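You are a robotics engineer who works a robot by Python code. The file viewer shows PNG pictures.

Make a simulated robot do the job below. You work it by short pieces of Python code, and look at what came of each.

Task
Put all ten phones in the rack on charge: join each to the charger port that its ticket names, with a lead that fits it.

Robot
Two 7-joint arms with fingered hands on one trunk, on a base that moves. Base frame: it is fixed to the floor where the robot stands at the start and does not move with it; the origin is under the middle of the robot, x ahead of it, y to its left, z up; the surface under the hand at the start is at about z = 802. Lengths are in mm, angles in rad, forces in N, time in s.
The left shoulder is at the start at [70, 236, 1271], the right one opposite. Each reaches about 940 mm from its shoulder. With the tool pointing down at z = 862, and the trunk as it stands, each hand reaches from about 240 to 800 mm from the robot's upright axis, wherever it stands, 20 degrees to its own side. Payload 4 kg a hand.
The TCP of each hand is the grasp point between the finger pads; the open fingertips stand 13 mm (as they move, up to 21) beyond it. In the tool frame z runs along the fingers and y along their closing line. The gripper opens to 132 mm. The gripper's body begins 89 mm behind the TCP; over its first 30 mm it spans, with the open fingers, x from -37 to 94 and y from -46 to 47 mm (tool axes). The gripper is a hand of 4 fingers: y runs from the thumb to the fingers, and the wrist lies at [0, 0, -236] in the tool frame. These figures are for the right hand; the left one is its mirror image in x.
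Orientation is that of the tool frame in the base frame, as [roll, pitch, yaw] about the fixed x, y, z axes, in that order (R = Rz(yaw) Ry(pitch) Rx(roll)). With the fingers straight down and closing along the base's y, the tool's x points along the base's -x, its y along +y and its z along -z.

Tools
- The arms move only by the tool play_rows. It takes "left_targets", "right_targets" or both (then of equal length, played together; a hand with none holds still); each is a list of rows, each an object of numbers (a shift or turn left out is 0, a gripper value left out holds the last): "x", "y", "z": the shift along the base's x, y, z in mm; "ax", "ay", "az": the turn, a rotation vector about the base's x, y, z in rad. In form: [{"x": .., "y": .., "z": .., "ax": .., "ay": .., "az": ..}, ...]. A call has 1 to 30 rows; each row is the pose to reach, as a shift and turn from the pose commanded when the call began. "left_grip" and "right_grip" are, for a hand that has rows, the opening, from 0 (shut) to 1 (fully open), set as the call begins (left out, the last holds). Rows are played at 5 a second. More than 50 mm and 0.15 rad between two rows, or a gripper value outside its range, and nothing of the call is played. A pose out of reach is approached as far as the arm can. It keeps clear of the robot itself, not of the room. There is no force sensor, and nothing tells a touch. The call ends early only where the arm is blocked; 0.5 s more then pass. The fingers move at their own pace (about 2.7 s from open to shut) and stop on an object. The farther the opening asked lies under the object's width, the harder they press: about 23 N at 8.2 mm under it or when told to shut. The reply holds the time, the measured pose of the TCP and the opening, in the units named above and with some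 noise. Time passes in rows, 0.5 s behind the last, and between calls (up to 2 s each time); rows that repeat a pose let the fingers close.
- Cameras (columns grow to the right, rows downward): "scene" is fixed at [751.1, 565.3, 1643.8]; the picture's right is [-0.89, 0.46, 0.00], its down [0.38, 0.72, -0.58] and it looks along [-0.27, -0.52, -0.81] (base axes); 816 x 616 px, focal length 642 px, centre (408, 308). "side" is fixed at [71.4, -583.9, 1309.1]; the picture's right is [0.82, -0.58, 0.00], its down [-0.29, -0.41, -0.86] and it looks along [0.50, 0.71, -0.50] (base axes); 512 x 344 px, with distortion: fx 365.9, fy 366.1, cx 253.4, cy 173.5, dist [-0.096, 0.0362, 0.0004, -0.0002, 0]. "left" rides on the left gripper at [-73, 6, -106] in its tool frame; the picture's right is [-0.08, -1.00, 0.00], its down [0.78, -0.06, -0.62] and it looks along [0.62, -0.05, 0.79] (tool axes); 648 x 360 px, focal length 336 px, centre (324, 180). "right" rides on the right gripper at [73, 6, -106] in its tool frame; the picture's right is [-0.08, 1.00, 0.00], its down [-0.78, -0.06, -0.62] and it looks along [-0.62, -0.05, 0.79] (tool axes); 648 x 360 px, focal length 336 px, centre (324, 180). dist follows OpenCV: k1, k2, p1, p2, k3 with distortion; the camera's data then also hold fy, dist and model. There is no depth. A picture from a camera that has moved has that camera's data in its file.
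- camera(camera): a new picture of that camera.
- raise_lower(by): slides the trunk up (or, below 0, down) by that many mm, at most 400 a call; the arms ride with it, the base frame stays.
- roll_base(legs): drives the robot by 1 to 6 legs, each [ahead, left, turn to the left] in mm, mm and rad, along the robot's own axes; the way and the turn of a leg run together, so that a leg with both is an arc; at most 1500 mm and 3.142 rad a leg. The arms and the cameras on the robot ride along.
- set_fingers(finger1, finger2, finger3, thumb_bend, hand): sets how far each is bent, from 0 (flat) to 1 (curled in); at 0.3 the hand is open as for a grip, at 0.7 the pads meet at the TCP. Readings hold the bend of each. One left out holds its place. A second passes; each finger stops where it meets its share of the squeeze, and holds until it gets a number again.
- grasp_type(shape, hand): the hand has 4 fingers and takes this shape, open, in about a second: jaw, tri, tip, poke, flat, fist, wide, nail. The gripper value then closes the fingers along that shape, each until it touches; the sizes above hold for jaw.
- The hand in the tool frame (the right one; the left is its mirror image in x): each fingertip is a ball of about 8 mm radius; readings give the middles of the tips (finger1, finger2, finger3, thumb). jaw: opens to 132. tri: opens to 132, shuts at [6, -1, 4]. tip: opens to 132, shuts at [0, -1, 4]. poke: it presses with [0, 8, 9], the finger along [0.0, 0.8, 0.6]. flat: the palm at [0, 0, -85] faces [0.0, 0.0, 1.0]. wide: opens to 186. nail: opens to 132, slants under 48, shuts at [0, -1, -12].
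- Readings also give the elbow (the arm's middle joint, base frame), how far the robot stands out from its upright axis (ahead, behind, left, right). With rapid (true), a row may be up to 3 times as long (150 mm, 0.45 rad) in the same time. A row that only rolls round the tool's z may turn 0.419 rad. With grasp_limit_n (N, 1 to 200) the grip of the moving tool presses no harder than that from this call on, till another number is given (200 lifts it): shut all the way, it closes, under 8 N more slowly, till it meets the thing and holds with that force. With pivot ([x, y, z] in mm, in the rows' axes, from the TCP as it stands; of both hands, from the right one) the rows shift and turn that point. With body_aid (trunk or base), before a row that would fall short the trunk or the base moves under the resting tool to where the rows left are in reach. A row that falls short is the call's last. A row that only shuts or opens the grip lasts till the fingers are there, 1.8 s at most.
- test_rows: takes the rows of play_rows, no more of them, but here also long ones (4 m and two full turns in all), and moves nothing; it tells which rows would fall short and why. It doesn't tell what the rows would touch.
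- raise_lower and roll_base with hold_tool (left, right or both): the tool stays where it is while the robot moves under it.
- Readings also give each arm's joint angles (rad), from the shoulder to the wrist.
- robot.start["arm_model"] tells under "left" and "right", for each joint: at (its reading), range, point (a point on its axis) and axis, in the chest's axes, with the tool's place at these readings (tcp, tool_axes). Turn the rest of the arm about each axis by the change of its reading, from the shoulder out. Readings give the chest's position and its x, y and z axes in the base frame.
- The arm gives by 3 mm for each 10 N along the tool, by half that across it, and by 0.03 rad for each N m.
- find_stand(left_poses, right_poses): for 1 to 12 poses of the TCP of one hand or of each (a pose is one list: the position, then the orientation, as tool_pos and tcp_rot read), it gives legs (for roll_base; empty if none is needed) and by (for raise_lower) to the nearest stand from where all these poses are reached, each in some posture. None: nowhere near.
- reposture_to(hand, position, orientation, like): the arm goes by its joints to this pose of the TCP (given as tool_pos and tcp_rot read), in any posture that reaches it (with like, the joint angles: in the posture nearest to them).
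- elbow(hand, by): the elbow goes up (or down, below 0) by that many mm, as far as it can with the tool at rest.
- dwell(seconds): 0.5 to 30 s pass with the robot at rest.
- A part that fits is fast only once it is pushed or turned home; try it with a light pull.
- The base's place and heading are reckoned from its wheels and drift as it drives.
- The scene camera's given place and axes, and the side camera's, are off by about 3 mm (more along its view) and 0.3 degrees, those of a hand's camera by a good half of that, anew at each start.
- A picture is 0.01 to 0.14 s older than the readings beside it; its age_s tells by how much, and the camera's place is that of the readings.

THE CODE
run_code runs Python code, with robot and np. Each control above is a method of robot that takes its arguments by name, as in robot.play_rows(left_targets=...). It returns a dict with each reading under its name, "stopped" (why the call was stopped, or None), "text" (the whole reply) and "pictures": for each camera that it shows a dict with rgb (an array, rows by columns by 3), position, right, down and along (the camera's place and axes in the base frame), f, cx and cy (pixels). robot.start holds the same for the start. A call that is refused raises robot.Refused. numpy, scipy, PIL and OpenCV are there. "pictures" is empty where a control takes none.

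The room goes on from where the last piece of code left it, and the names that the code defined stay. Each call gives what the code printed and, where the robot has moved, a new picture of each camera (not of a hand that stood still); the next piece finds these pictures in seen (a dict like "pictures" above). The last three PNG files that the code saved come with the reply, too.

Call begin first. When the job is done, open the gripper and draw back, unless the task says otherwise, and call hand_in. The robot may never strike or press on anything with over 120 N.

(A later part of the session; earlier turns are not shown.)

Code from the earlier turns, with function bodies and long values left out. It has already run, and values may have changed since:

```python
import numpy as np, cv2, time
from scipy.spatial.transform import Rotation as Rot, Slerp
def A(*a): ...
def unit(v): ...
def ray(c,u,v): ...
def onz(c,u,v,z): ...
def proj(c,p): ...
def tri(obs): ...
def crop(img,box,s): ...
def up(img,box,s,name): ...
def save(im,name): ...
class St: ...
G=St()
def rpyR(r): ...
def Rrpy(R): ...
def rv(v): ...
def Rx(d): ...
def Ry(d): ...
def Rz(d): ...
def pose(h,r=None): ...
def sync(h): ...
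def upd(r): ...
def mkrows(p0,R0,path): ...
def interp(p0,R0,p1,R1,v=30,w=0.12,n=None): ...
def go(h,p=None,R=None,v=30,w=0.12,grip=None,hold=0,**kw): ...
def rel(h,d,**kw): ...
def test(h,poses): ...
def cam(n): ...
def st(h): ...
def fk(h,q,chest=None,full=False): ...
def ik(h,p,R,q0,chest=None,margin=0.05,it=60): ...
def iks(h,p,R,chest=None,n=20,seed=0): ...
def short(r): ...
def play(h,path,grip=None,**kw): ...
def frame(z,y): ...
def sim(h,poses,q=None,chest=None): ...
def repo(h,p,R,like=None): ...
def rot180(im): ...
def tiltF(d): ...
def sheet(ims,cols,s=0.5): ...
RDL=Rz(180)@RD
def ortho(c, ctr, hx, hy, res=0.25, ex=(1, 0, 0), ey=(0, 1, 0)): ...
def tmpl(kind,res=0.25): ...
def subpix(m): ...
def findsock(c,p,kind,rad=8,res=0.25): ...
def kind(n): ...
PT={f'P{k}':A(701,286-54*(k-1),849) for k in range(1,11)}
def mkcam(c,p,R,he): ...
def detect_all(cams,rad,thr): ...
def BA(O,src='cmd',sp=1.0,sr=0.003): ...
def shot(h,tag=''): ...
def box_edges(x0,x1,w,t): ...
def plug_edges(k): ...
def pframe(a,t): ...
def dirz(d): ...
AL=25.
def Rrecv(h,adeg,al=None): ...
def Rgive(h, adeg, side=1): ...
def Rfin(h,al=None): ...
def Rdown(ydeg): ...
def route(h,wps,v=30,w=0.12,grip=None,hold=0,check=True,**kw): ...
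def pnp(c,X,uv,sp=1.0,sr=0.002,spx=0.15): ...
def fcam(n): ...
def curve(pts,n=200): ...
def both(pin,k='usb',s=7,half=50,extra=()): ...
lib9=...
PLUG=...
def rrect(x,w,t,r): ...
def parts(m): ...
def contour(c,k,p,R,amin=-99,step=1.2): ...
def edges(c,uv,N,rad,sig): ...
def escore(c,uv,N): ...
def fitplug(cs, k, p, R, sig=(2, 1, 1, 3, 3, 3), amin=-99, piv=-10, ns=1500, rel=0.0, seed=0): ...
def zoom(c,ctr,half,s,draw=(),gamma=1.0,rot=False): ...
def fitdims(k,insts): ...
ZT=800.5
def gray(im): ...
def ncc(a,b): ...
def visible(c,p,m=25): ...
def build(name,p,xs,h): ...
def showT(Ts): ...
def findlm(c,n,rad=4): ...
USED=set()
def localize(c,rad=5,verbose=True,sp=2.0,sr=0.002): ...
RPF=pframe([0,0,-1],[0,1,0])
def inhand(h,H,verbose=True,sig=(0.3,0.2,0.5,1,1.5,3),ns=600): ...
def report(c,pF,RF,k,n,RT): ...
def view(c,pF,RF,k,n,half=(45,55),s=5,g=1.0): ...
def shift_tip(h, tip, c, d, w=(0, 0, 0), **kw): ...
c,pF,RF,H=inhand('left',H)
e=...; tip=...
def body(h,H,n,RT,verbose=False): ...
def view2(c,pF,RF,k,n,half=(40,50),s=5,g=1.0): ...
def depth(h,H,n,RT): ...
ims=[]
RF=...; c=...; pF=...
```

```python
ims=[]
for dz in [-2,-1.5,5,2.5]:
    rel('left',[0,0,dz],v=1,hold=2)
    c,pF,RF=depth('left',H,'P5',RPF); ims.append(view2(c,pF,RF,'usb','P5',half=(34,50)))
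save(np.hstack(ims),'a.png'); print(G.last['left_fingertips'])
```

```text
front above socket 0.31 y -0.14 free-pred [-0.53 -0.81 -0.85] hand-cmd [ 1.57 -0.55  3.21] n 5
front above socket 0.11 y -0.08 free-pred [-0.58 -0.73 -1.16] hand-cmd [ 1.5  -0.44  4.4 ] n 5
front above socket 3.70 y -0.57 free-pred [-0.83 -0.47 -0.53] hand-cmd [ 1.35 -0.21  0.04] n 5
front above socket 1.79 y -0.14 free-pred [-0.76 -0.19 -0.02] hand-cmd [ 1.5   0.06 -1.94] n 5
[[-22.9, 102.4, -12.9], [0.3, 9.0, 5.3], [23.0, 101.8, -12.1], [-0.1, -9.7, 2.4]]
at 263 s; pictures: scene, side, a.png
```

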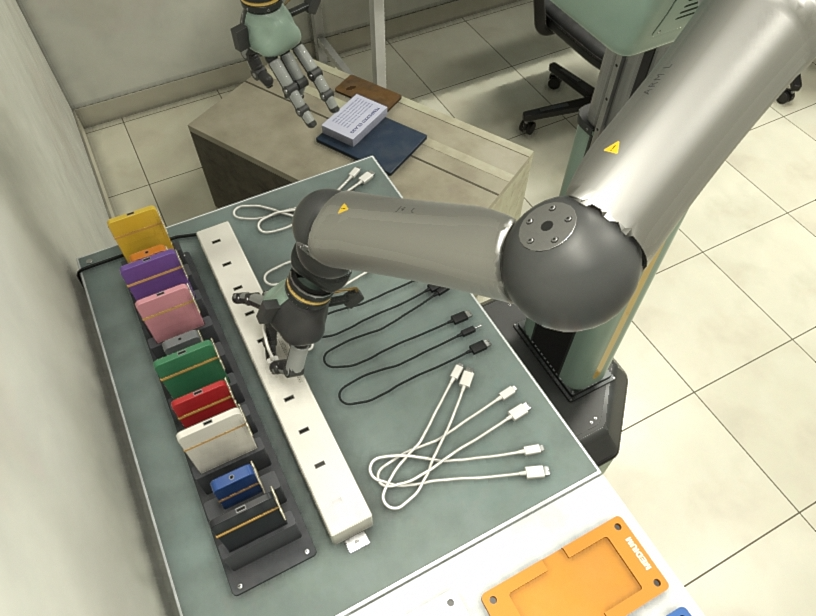

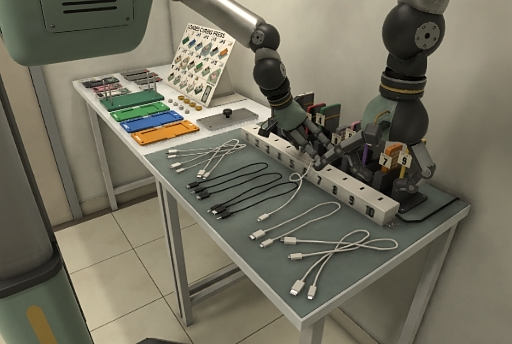

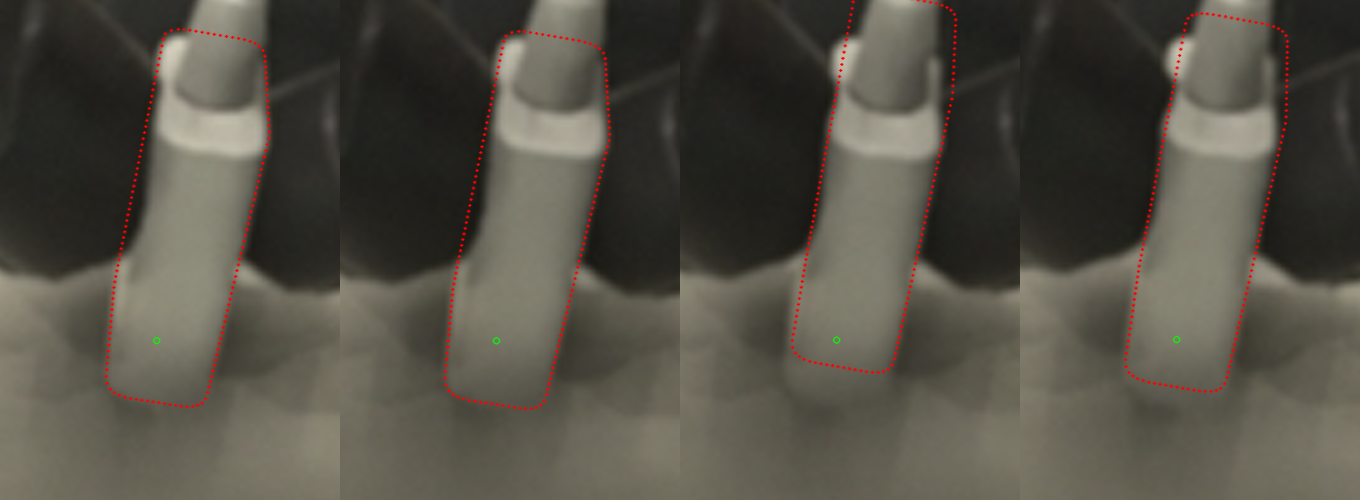

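```python
rel('left',[0,0,-2.5],v=1.5)
go('left',grip=0.18,hold=4)
z_=G.cmd['left'][1][:,2]
rel('left',-z_*25,v=6,hold=1)
ims=[rot180(cam('left')['rgb'])]
rel('left',-z_*50+A(-20,0,0),v=10,hold=1)
ims.append(rot180(cam('left')['rgb']))
save(np.hstack(ims),'a.png'); USED.add('P5')
```

```text
at 268 s; pictures: scene, left, side, a.png
```

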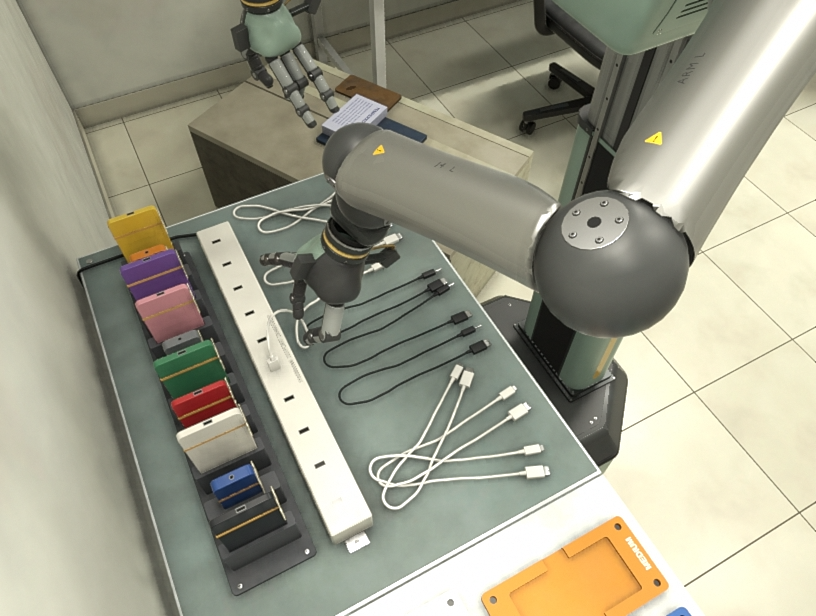

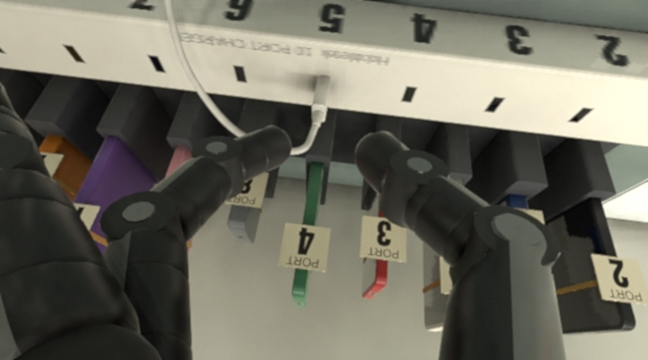

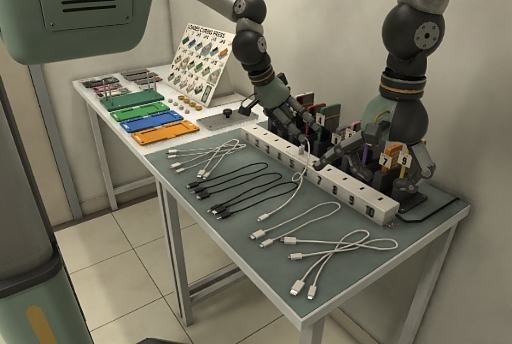

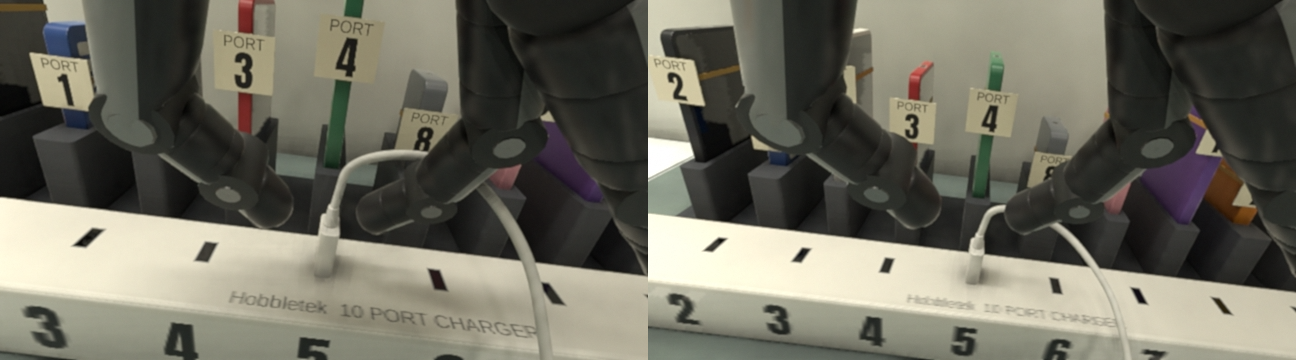

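```python
route('left',[([590,120,1000],Rfin('left')),([540,400,1000],RDL)],v=35); st('left')
up(cam('scene')['rgb'],(180,140,580,480),3,'a.png')
up(cam('side')['rgb'],(150,100,400,300),4,'b.png')
```

```text
left p [541.7 401.2 998.2] err [ 1.7  1.2 -1.8] rerr [-0.02 -0.17  0.29] w 23.4 q [1.55, 1.281, -1.829, 1.979, -1.312, -0.12, 0.686] elb [315.2, 558.1, 1388.7]
at 272 s; pictures: scene, left, side, a.png, b.png
```

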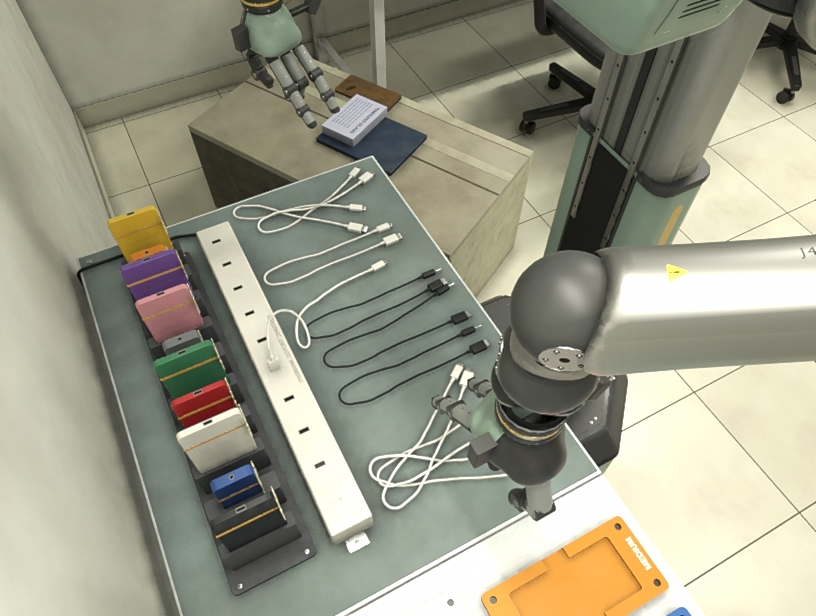

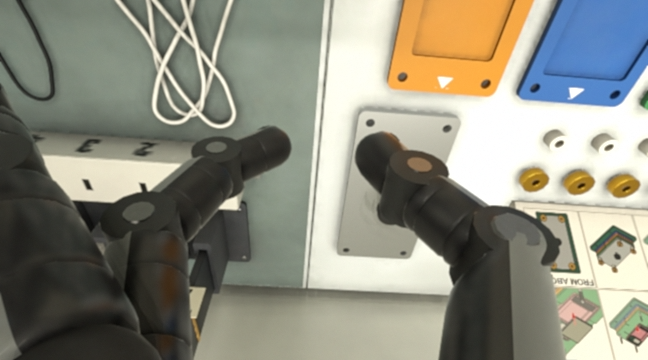

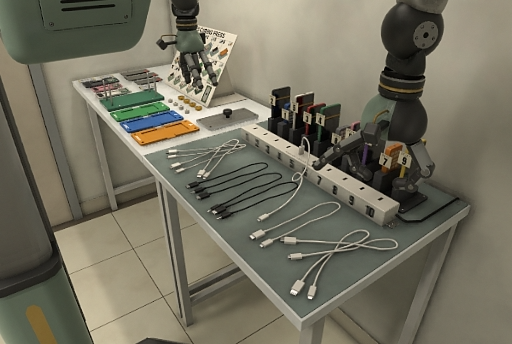

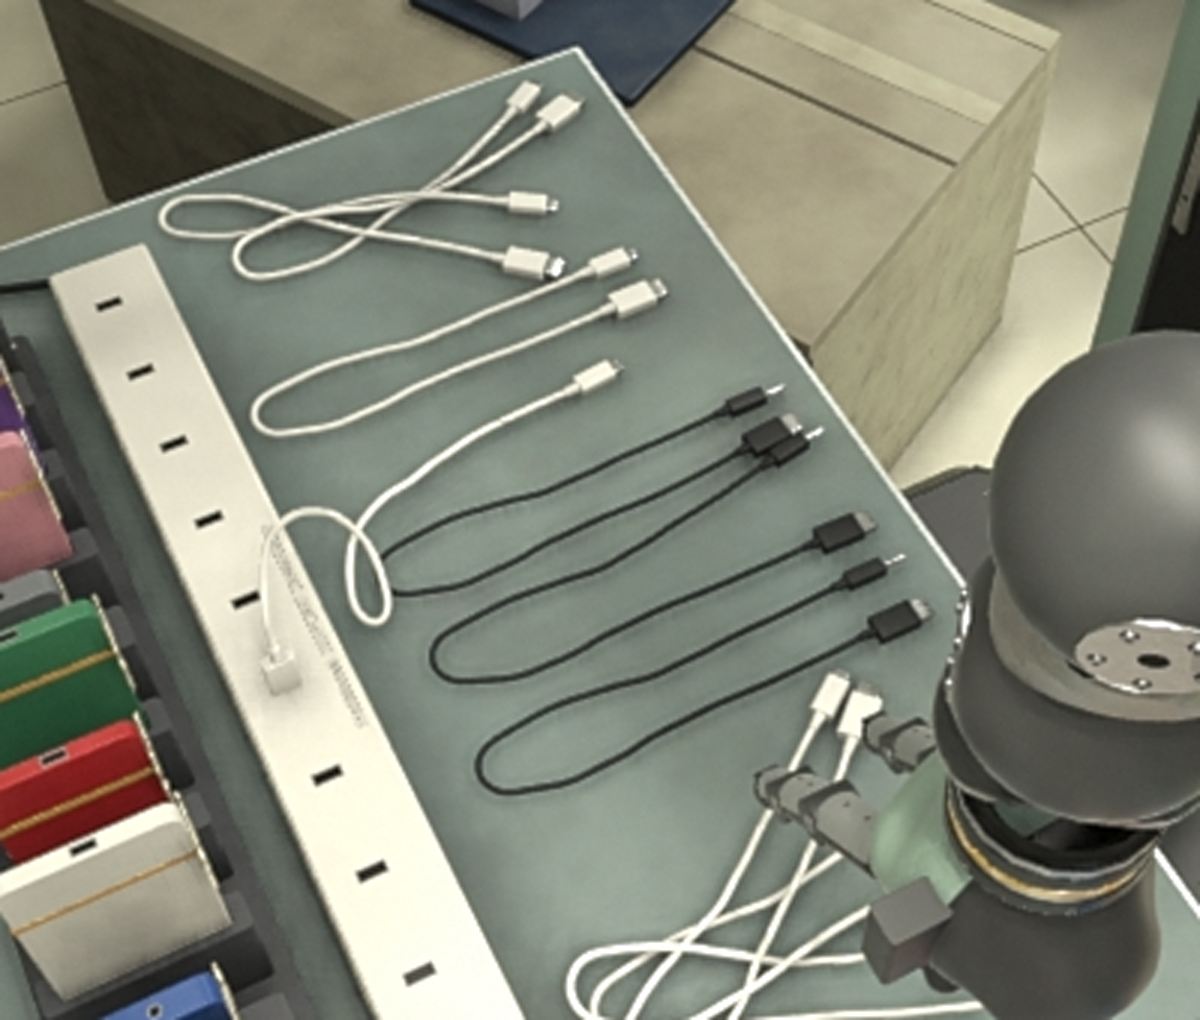

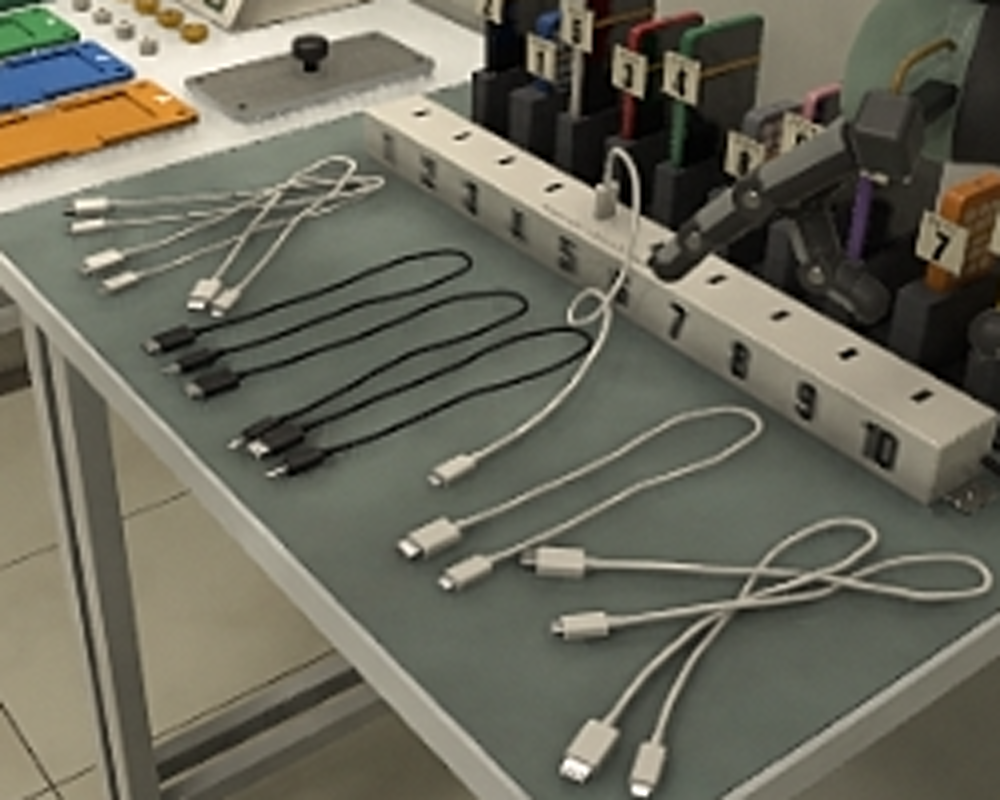

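```python
for g in [0.1,0.06,0.03,0.0]:
    r=go('right',grip=g,hold=10,grasp_limit_n=5); print(g,r['right_width'],r['right_fingertips'],r['right_bend'])
r=go('right',grip=0.17,hold=3); print(r['right_width'],r['right_fingertips'])
for y in [-36,-90,-144,-198]:
    print(y,test('left',[([600,100,950],Rfin('left')),([690,y-40,900],Rfin('left')),([695,y,865],Rx(-4)@Rfin('left'))])[:170])
for y in [126,180,234,288]:
    print(y,test('right',[([600,-100,950],Rfin('right')),([690,y+40,900],Rfin('right')),([695,y,865],Rx(4)@Rfin('right'))])[:170])
```

```text
0.1 13.2 [[22.6, 103.5, -12.4], [-0.2, 14.2, -11.0], [-22.9, 102.9, -11.7], [-0.2, -16.1, -13.0]] [0.0, 0.72, 0.01, 0.56]
0.06 7.2 [[23.4, 98.2, -9.4], [1.2, 11.5, -10.8], [-23.0, 97.7, -7.9], [0.2, -13.0, -11.7]] [0.04, 0.73, 0.05, 0.88]
0.03 4.2 [[23.3, 102.5, -11.7], [-0.1, 9.7, -11.4], [-23.0, 97.7, -7.9], [0.0, -11.8, -11.7]] [0.01, 0.74, 0.05, 0.88]
0.0 0.0 [[23.0, 81.6, 0.9], [-0.2, 5.3, -11.8], [-23.1, 81.7, 2.3], [0.5, -7.9, -12.4]] [0.22, 0.76, 0.22, 0.88]
22.2 [[22.9, 103.1, -12.3], [-0.1, 19.4, -10.9], [-22.6, 102.4, -12.0], [0.1, -21.8, -11.3]]
-36 every row is in reach
left fingertips at the last pose, as now bent (base frame): [[670.0, -139.0, 873.0], [698.0, -56.0, 861.0], [712.0, -136.0, 892.0], [697.0, -14.0, 8
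-90 every row is in reach
left fingertips at the last pose, as now bent (base frame): [[670.0, -193.0, 873.0], [698.0, -110.0, 861.0], [712.0, -190.0, 892.0], [697.0, -68.0, 
-144 every row is in reach
left fingertips at the last pose, as now bent (base frame): [[670.0, -247.0, 873.0], [698.0, -164.0, 861.0], [712.0, -244.0, 892.0], [697.0, -122.0,
-198 left hand would fall short: row 2, 3 (row 2: the arm would meet the robot's body; short by 52.0 mm and 0.0 rad; another posture of the arm reaches the last pose; with bod
126 every row is in reach
right fingertips at the last pose, as now bent (base frame): [[667.0, 228.0, 874.0], [689.0, 144.0, 877.0], [709.0, 227.0, 893.0], [688.0, 104.0, 87
180 right hand would fall short: row 2 (row 2: the arm would meet the robot's body; short by 37.0 mm and 0.0 rad; another posture of the arm reaches the last pose; with body_
234 right hand would fall short: row 2, 3 (row 2: the arm would meet the robot's body; short by 89.0 mm and 0.0 rad; no clear posture reaches the last pose from here; it does
288 right hand would fall short: row 2, 3 (row 2: the arm would meet the robot's body; short by 142.0 mm and 0.0 rad; no clear posture reaches the last pose from here; it doe
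at 285 s; pictures: scene, right, side
```

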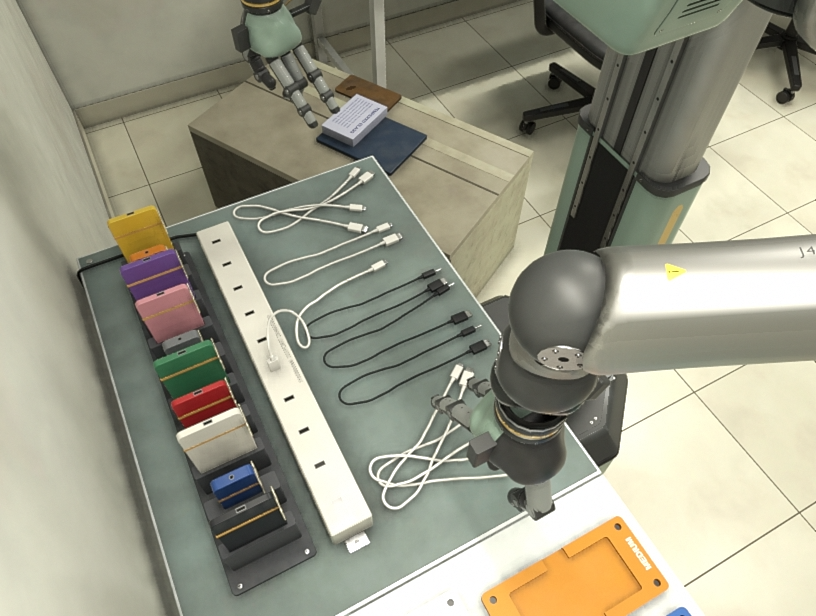

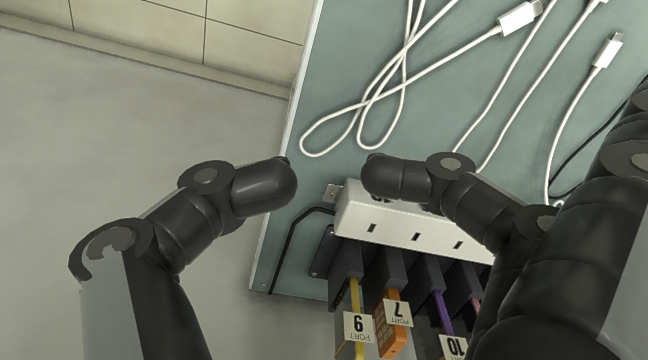

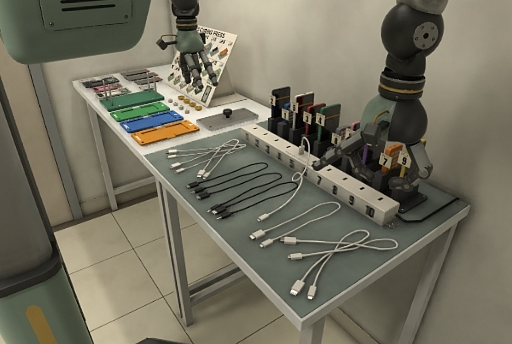

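```python
lib12=r'''
SG={'right':1,'left':-1}; OTH={'right':'left','left':'right'}
def adeg(R): return float(np.degrees(np.arctan2(R[1,0],R[0,0])))%360
def shape(h,s):
    if G.last[h+'_shape']!=s: upd(robot.grasp_type(shape=s,hand=h))
def tablefit(c,k,p,R,wide=True):
    p=A(p[0],p[1],ZT+PLUG[k]['T']/2); R=pframe([R[0,0],R[1,0],0],[0,0,1])
    sig=(4,4,0.15,1.5,1,8) if wide else (1.2,1.2,0.15,2,1,2)
    if wide:
        best=max([fitplug([c],k,p,R,sig=sig,ns=2500,seed=s) for s in range(2)],key=lambda t:t[3]); p,R=best[:2]; p[2]=ZT+PLUG[k]['T']/2
    return fitplug([c],k,p,R,sig=(1.0,1.0,0.05,2,1,2),ns=500)
J=St()
def hover(h,k,ctr,ang,side=1,roll=3,back=4.5,extra=6,zlook=852):
    J.h=h;J.k=k;J.side=side;J.back=back;J.roll=roll; m=PLUG[k]; a=dirz(ang)
    p=A(ctr[0],ctr[1],0)+a*m['L']/2; R=pframe(a,[0,0,1])
    Rg=Rgive(h,ang,side)@Rx(-roll); q=p-back*a-a*side*22
    shape(h,'nail')
    route(h,[([q[0],q[1],max(zlook+40,min(G.cmd[h][0][2],940))],Rg),([q[0],q[1],zlook],Rg)],v=30,grip=0.42,hold=2)
    c=shot(h); p,R,x,s=tablefit(c,k,p,R); print('look',p,adeg(R),round(s,2))
    ims=[zoom(c,p-8*R[:,0],(130,70),2.6,[('plug',k,p,R)])]
    Rg=Rgive(h,adeg(R),side)@Rx(-roll); q=p-back*R[:,0]
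    go(h,[q[0],q[1],zlook-15],Rg,v=12,grip=(m['W']+extra)/132,hold=3)
    go(h,[q[0],q[1],820],Rg,v=8,hold=3)
    c=shot(h); p,R,x,s=tablefit(c,k,p,R,False); print('hover',p,adeg(R),round(s,2),x[:6])
    ims.append(zoom(c,p-8*R[:,0],(130,70),2.6,[('plug',k,p,R)]))
    J.p,J.R=p,R; J.err=c['tool'][0]-G.cmd[h][0]; save(np.hstack(ims),'a.png')
def ginhand(h,k,H,sig=(1.5,1,0.05,4,2,4)):
    c=shot(h); p,R=c['tool']; pF,RF,x,s=fitplug([c],k,p+R@H['p'],R@H['R'],sig=sig,piv=-5)
    H2=dict(p=R.T@(pF-p),R=R.T@RF,k=k); print('in giver',H2['p'],'rot',x[3:6],round(s,2),'w',G.last[h+'_width']); return c,pF,RF,H2
def grab(lat0=0,lat1=0,zl=801,lift=25,force=6):
    # lat: offsets towards the finger side at landing and at closing
    h,k=J.h,J.k; m=PLUG[k]; Rg=Rgive(h,adeg(J.R),J.side)@Rx(-J.roll); y=unit([Rg[0,1],Rg[1,1],0])
    q=J.p-J.back*J.R[:,0]-J.err*0.6
    P=lambda l,z:A(q[0],q[1],z)+l*y
    route(h,[(P(lat0,813),Rg),(P(lat0,zl),Rg)],v=3.5,hold=1,check=False); ims=[]
    if lat1!=lat0:
        ims.append(zoom(shot(h),(324,170),(80,55),2.7))
        go(h,P(lat1,zl),Rg,v=1.5,hold=1)
    print('landed z',pose(h)[0][2]); ims.append(zoom(shot(h),(324,170),(80,55),2.7))
    go(h,P(lat1-np.sign(lat1-lat0)*2,zl),Rg,v=0.5,grip=0.02 if k=='usb' else 0.008,hold=8,grasp_limit_n=force); print('closed',G.last[h+'_width'],'z',pose(h)[0][2])
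    rel(h,[0,0,lift],v=6,hold=2)
    sx=J.side*SG[h]; Rin=Rx(J.roll)@pframe([sx,0,0],[0,0,-1])
    c,pF,RF,J.Hg=ginhand(h,k,dict(p=A(sx*J.back,-1,2-m['T']/2),R=Rin))
    ims.append(zoom(c,(324,170),(80,55),2.7,[('plug',k,pF,RF)])); save(np.hstack(ims),'b.png')
'''
open('lib12.py','w').write(lib12); exec(lib12)
hover('right','usb',(431,-97),181)
```

```text
look [413.9  -97.67 804.55] 180.16667686601104 7.57
hover [414.1  -99.51 806.29] 180.1594741744417 -12.55 [-0.17  1.84  1.09  0.09 -4.01 -0.  ]
at 291 s; pictures: scene, right, side, a.png
```

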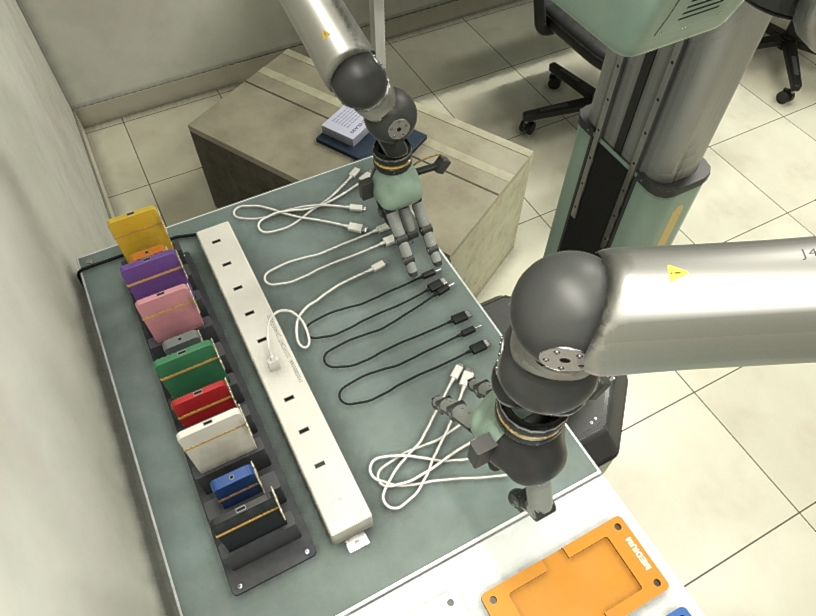

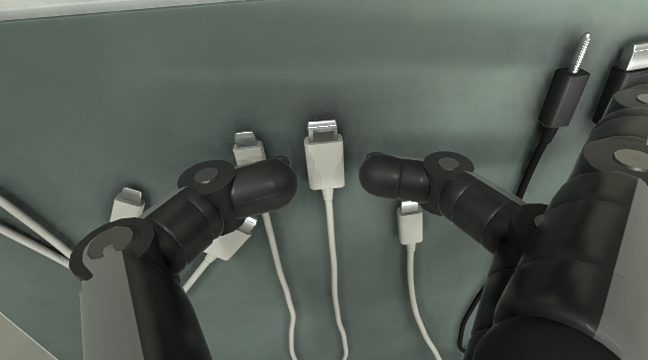

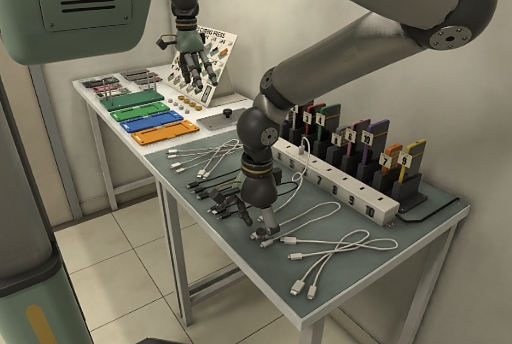

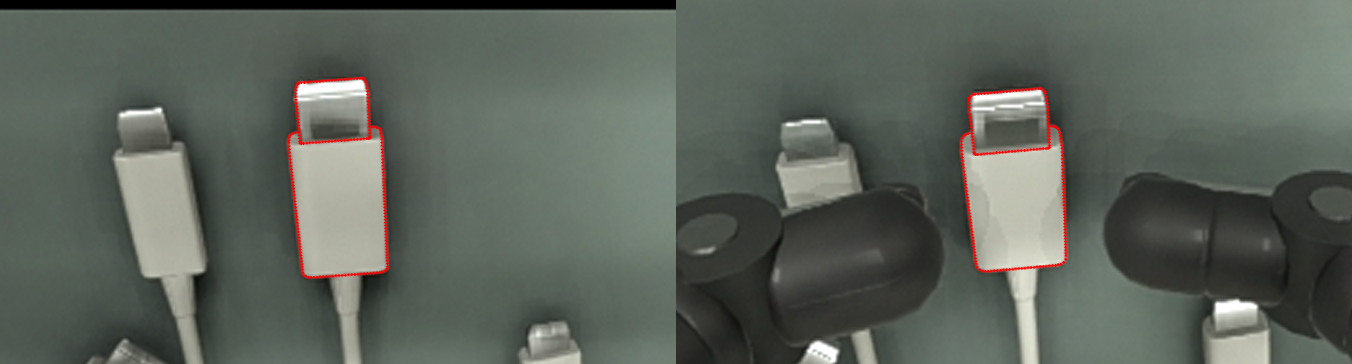

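```python
lib9=lib9.replace("return np.concatenate([((proj(c,p2+x[6:]*(n>0)+X@R2.T)-U)*N).sum(1)*w/0.8 for","return np.concatenate([rob(((proj(c,p2+x[6:]*(n>0)+X@R2.T)-U)*N).sum(1))*w/0.8 for").replace("r=least_squares(f,x,loss='cauchy',f_scale=0.5)","r=least_squares(f,x)").replace("x[:6]/sg*0.5,x[6:]/max(rel,1e-3)*0.5","x[:6]/sg*0.8,x[6:]/max(rel,1e-3)*0.8")
lib9+="\ndef rob(r,s=0.4): return np.sign(r)*s*np.sqrt(np.log1p((r/s)**2))\n"
_P={k:dict(v) for k,v in PLUG.items()}; open('lib9.py','w').write(lib9); exec(lib9); PLUG=_P
c=shot('right'); J.p,J.R,x,s=tablefit(c,'usb',J.p,J.R,False); print(J.p,x,s)
grab(2,10)
```

```text
[414.88 -99.49 805.  ] [-0.77 -0.01  0.    0.06 -2.86  0.    0.    0.    0.  ] 6.760438580801149
landed z 804.5
closed 10.2 z 803.7
in giver [ 4.9  -2.23 -2.46] rot [-2.63 -4.63 -0.05] 4.77 w 9.8
at 300 s; pictures: scene, right, side, b.png
```

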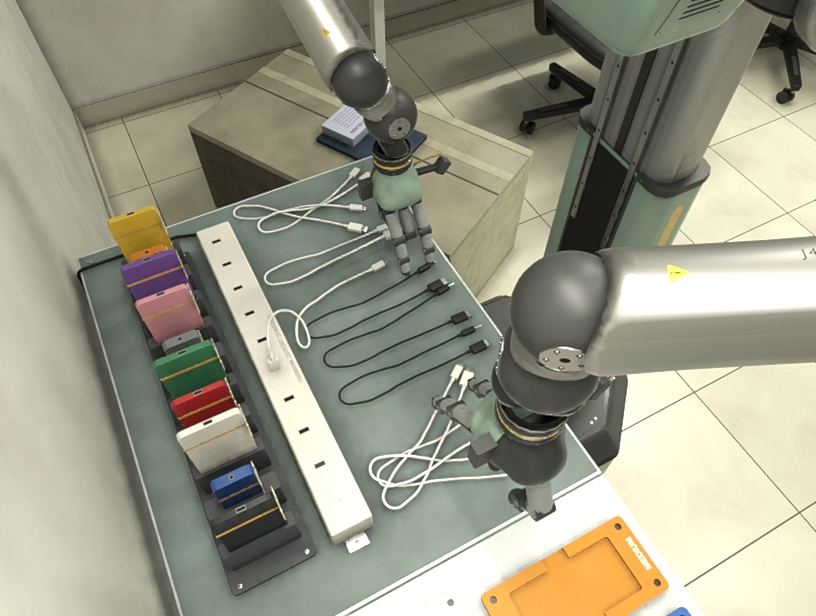

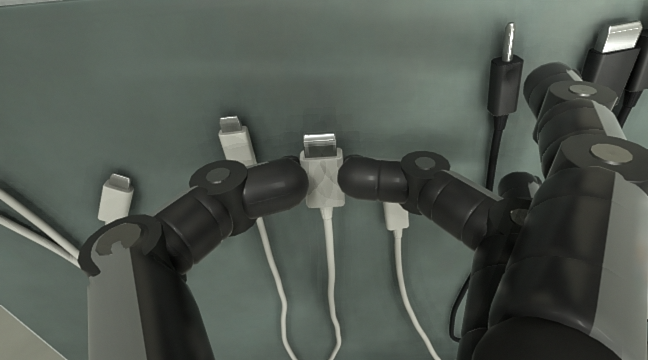

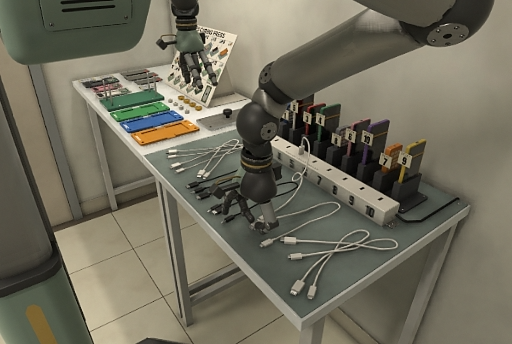

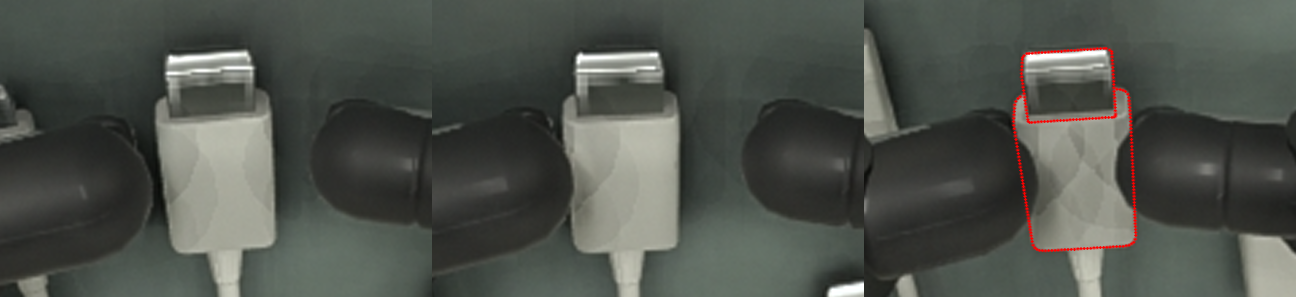

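```python
lib13=r'''
PINCH=A(0,0,4.1); DP={'usb':17.0,'c':16.0,'pin':16.0}
def Rin_recv(h,al=None):
    al=np.radians(AL if al is None else al); return pframe([SG[h]*np.sin(al),0,np.cos(al)],[0,-1,0])
def ydeg(R): return float(np.degrees(np.arctan2(R[1,1],R[0,1])))
def yawsteps(p0,p1,y0,y1,post=np.eye(3)):
    n=max(1,int(np.ceil(abs(y1-y0)/70))); return [(A(p0)+(A(p1)-A(p0))*i/n,Rdown(y0+(y1-y0)*i/n)@post) for i in range(1,n+1)]
def turn_for(h,ytarget):
    # yaw change (deg) that brings tool y to ytarget with joint 7 nearest mid-range
    R=G.cmd[h][1]; y0=ydeg(R); q7=G.last[h+'_joint angles'][6]; d=(ytarget-y0+180)%360-180
    return y0,min([d-360,d,d+360],key=lambda dd:abs(q7-SG[h]*np.radians(dd)))
def ready(r,ph,ad,off=190):
    Rr=Rrecv(r,ad); phi=ad+SG[r]*AL; pre=A(ph)-Rr[:,2]*off+A(0,0,20); shape(r,'tip')
    p0=G.cmd[r][0]; pm=A(530,pre[1]-SG[r]*100,1000)
    y0=ydeg(G.cmd[r][1]); d=((phi+180-y0)*SG[r])%360*SG[r]
    if abs(d)>330: d-=360*np.sign(d)
    route(r,yawsteps(p0,pm,y0,y0+d)+[(pre,Rr)],v=35,w=0.14,grip=0.15)
def present(ph,ad,turn):
    # turn: signed yaw of the plug from its present heading (deg)
    g=J.h; p0,R0=G.cmd[g]; J.ph=A(ph); J.ad=ad
    Rg=pframe(dirz(ad),[0,0,1])@J.Hg['R'].T; a0=adeg(R0@J.Hg['R']); d=(ad-a0)%360 if turn>0 else -((a0-ad)%360)
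    p1=A(p0[0]+(ph[0]-p0[0])*0.3,p0[1]+(ph[1]-p0[1])*0.15,max(p0[2],875)); n=max(1,int(np.ceil(abs(d)/60))); wps=[(p1,R0)]
    for i in range(1,n): 
        f=i/n; q=p1+(A(ph)-p1)*f; q[2]=p1[2]+(ph[2]-p1[2])*min(1,f*1.6); wps.append((q,Rz(d*f)@R0))
    route(g,wps+[(A(ph),Rg)],v=12,w=0.09,hold=2)
def twoview(Hr=None):
    g=J.h; r=OTH[g]; cg=shot(g); cr=shot(r); p,R=cg['tool']
    pF,RF,x,s=fitplug([cg,cr],J.k,p+R@J.Hg['p'],R@J.Hg['R'],sig=(0.5,0.4,0.5,1.5,1.5,1.5),amin=[-99,-99],rel=1.5,ns=0,piv=-5)
    return cg,cr,pF,RF,x
def recvfit(cr,pF,RF,sig=(1.3,1.3,1.5,0.05,0.05,0.05)):
    return fitplug([cr],J.k,pF,RF,sig=sig,ns=800)
def approach(sidesign=1):
    # sidesign 1: come in from the camera side (lead goes out on the far side)
    g=J.h; r=OTH[g]; k=J.k
    cg,pF,RF,J.Hg=ginhand(g,k,J.Hg,sig=(0.7,0.5,0.05,1.5,0.4,2))
    a=RF[:,0]; Rr=RF@Rin_recv(r).T; tgt=pF-DP[k]*a-Rr@PINCH; cs=Rr[:,0]*SG[r]*sidesign; z=Rr[:,2]
    route(r,[(tgt-85*z+24*cs,Rr)],v=25,grip=0.15 if k!='pin' else 0.16)
    route(r,[(tgt-28*z+24*cs,Rr),(tgt-13*a,Rr)],v=6,hold=2,check=False)
    ims=[]
    for it in range(2):
        cg,pF,RF,Hg=ginhand(g,k,J.Hg,sig=(0.5,0.5,0.05,1,0.3,1.5)); cr=shot(r)
        p2,R2,x,s=recvfit(cr,pF,RF); pr,Rm=cr['tool']
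        d=p2-DP[k]*R2[:,0]-(pr+Rm@PINCH); print('seen by receiver: offset',x[:3],round(s,2),'to go (a,w,t)',RF.T@d)
        if it==0:
            d2=RF.T@d; d2[1:]=np.clip(d2[1:],-3,3); d2[0]=np.clip(d2[0],10,16); rel(r,RF@d2,v=3,hold=2)
    pin=pr+Rm@PINCH
    save(np.hstack([zoom(cg,pF-12*a,55,5.5,[('plug',k,pF,RF),('pt',pin+RF[:,2]*20)]),zoom(cr,pF-12*a,55,5.5,[('plug',k,p2,R2),('pt',pin)])]),'a.png')
    J.Hr=dict(p=Rm.T@(p2-pr),R=Rm.T@R2,k=k); J.Hg=Hg; J.left=RF.T@d
def take(force=22):
    g=J.h; r=OTH[g]; k=J.k
    go(r,grip=0,hold=8,grasp_limit_n=12); w=G.last[r+'_width']; print('receiver width',w)
    if not 1.0<w<8: raise RuntimeError('bad pinch')
    a=G.cmd[g][1]@J.Hg['R'][:,0]
    go(g,grip=0.25,hold=4); rel(g,a*12+A(0,0,10),v=6); rel(g,A(0,0,10),v=6)
    go(r,grip=0,hold=3,grasp_limit_n=force); print('receiver width',G.last[r+'_width'])
    upd(robot.set_fingers(hand=r,finger1=0,finger3=0))
    measure()
def measure():
    g=J.h; r=OTH[g]; k=J.k
    cg=shot(g); cr=shot(r); p,R=cr['tool']; R0=J.Hr['R']; piv=-float(R0[:,0]@(J.Hr['p']-PINCH)); R1=R0@Ry(-3.5)
    p0=A(0,0,4.1); off=J.Hr['p']+R0[:,0]*piv-PINCH; off[1]=0; p0=PINCH+off-R1[:,0]*piv
    pF,RF,x,s=fitplug([cr,cg],k,p+R@p0,R@R1,sig=(1,0.8,0.7,2,2.5,2),amin=[-99,-11],rel=0.8,piv=piv)
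    J.H=dict(p=R.T@(pF-p),R=R.T@RF,k=k); print('in receiver',J.H['R'].T@(J.H['p']-PINCH),'rot',np.degrees(Rot.from_matrix(Rin_recv(r).T@J.H['R']).as_rotvec()),'rel',x[6:],round(s,2))
    save(np.hstack([zoom(cc,pF-8*RF[:,0],55,5.5,[('plug',k,pF+x[6:]*n,RF)]) for n,cc in enumerate((cr,cg))]),'b.png'); J.pics=(cr,cg)
'''
open('lib13.py','w').write(lib13); exec(lib13)
lib12=lib12.replace("def ginhand(h,k,H,sig=(1.5,1,0.05,4,2,4))","def ginhand(h,k,H,sig=(1.5,1,0.05,4,0.4,4))").replace("sig=(1.0,1.0,0.05,2,1,2),ns=500","sig=(1.0,1.0,0.05,2,0.3,2),ns=500").replace("J=St()\n","")
open('lib12.py','w').write(lib12); exec(lib12)
c,pF,RF,J.Hg=ginhand('right','usb',dict(p=A(4.5,-2,-2),R=Rx(3)@pframe([1,0,0],[0,0,-1])))
ph=A(510,-50,945)
ready('left',ph,-55); st('left')
present(ph,-55,+1); st('right')
approach()
```

```text
in giver [ 4.37 -2.27 -2.02] rot [-2.26 -0.16 -0.02] 4.49 w 9.8
left p [477.1 137.6 963.6] err [ 0.09  0.49 -1.4 ] rerr [-0.13  0.15 -0.17] w 17.5 q [0.661, 1.086, -1.864, 1.653, 0.48, 0.897, -2.34] elb [297.0, 529.9, 1250.1]
right p [508.  -50.4 945.4] err [-2.  -0.4  0.4] rerr [-0.16  0.14  0.03] w 9.7 q [1.696, 0.18, -2.232, 1.965, -0.937, -0.099, -0.475] elb [537.5, -273.4, 1429.8]
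in giver [ 5.29 -2.28 -1.99] rot [-0.42  0.13  0.14] 3.71 w 9.7
in giver [ 5.36 -2.25 -1.97] rot [-0.41  0.19 -0.06] 3.63 w 9.3
seen by receiver: offset [ 0.45  1.09 -1.56] 4.0 to go (a,w,t) [12.66 -0.2   0.66]
in giver [ 5.47 -2.24 -1.98] rot [-0.3   0.04 -0.02] 3.45 w 9.3
seen by receiver: offset [ 0.51  0.76 -0.64] 4.13 to go (a,w,t) [ 0.74 -0.71 -0.11]
at 322 s; pictures: scene, right, left, side, a.png
```

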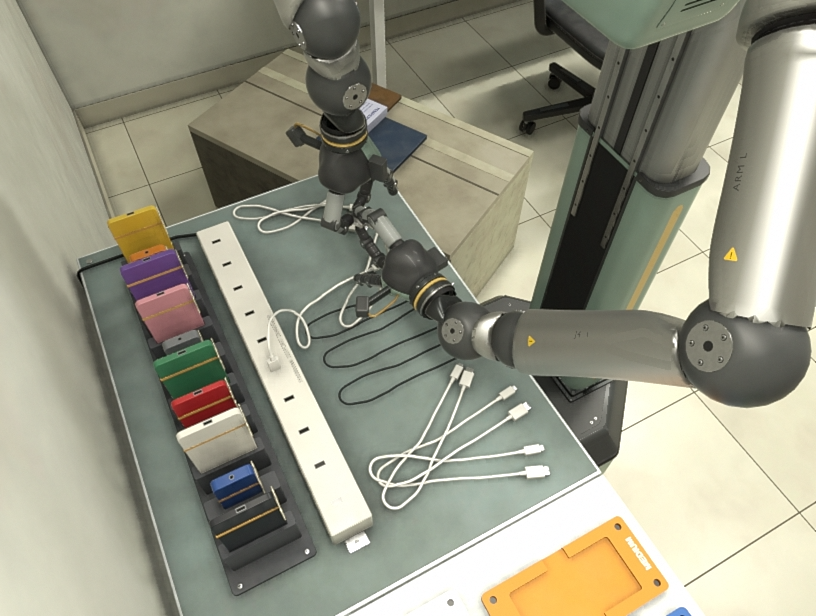

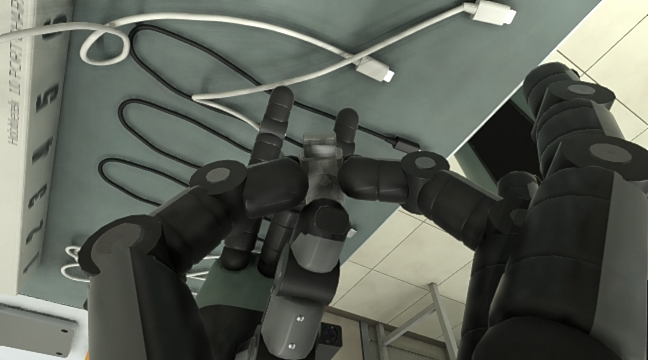

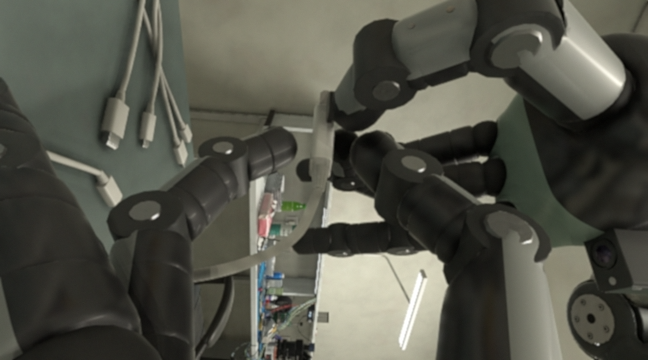

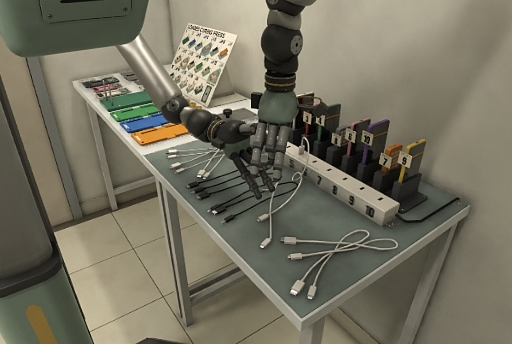

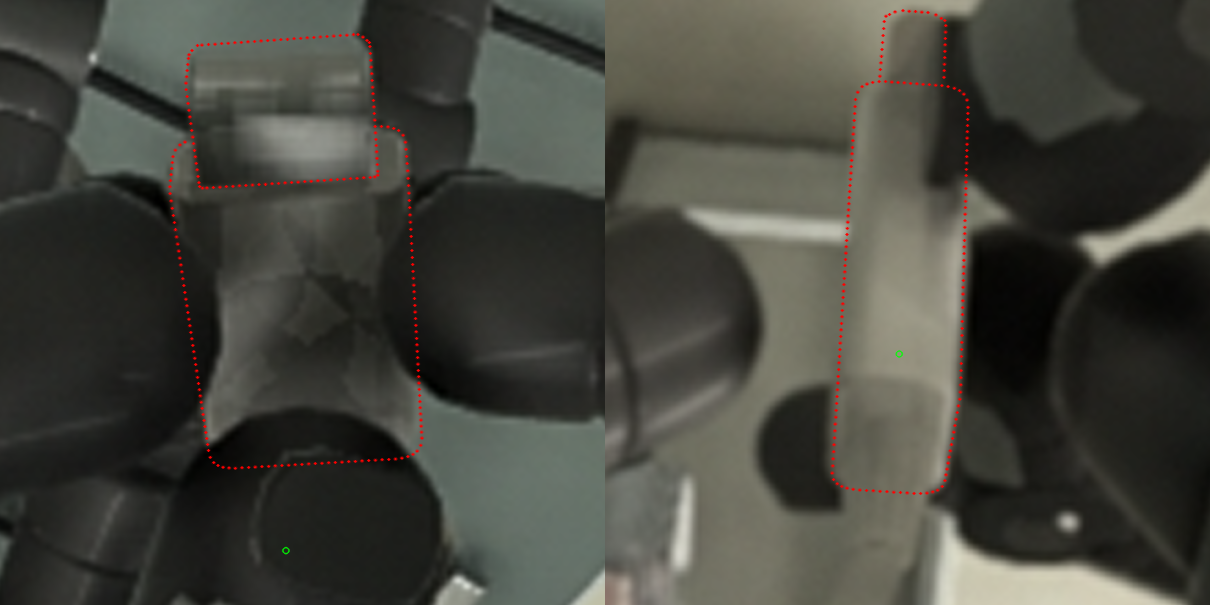

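```python
take()
```

```text
receiver width 0.0
Traceback (most recent call last):
  File "code56", line 2, in <module>
    take()
    ~~~~^^
RuntimeError: bad pinch
at 325 s; pictures: scene, left, side
```

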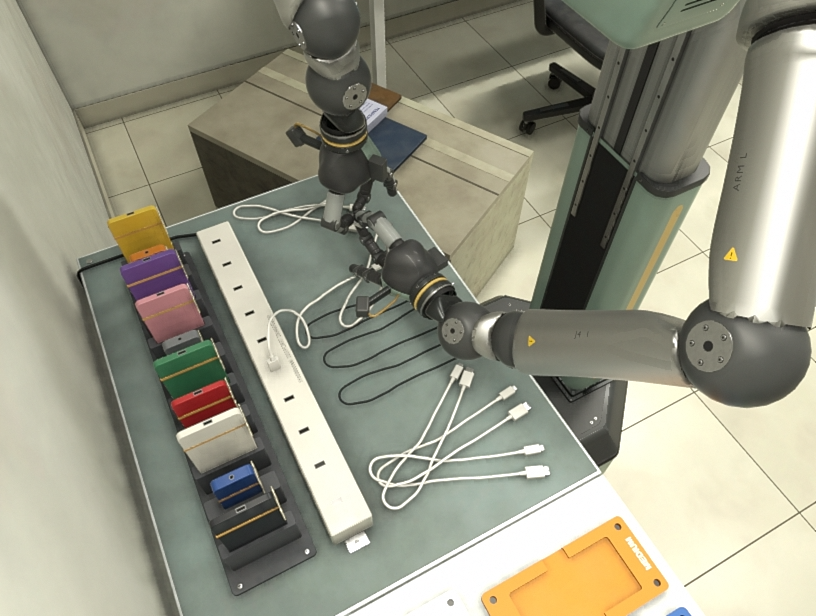

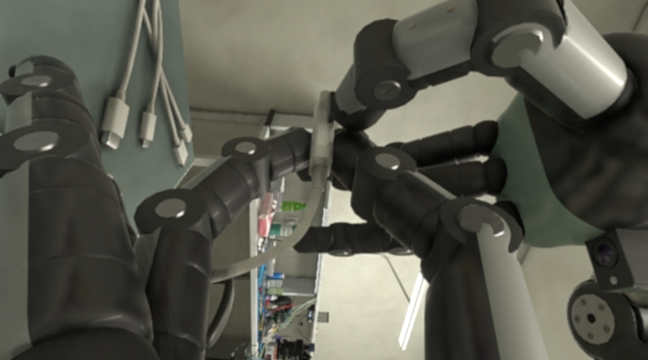

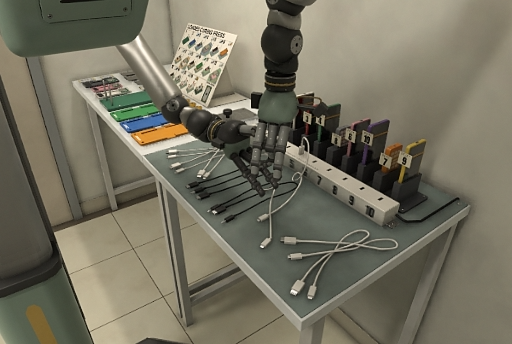

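```python
print(G.last['left_fingertips'],G.last['left_bend'],G.last['left_shape'])
r=upd(robot.dwell(seconds=1)); print(r['left_fingertips'],r['left_width'],r['right_width'])
cr=shot('left'); cg=shot('right')
save(np.hstack([zoom(cr,(322,140),55,5.5),zoom(cg,(324,180),55,5.5)]),'a.png')
```

```text
[[-23.0, 88.7, -1.5], [-0.1, 10.0, 6.5], [23.1, 88.7, -0.7], [0.2, -10.3, 3.2]] [0.15, 0.69, 0.15, 0.7] tip
[[-23.0, 88.7, -1.5], [-0.1, 10.0, 6.5], [23.1, 88.7, -0.7], [0.2, -10.3, 3.2]] 0.0 8.1
at 326 s; pictures: scene, side, a.png
```

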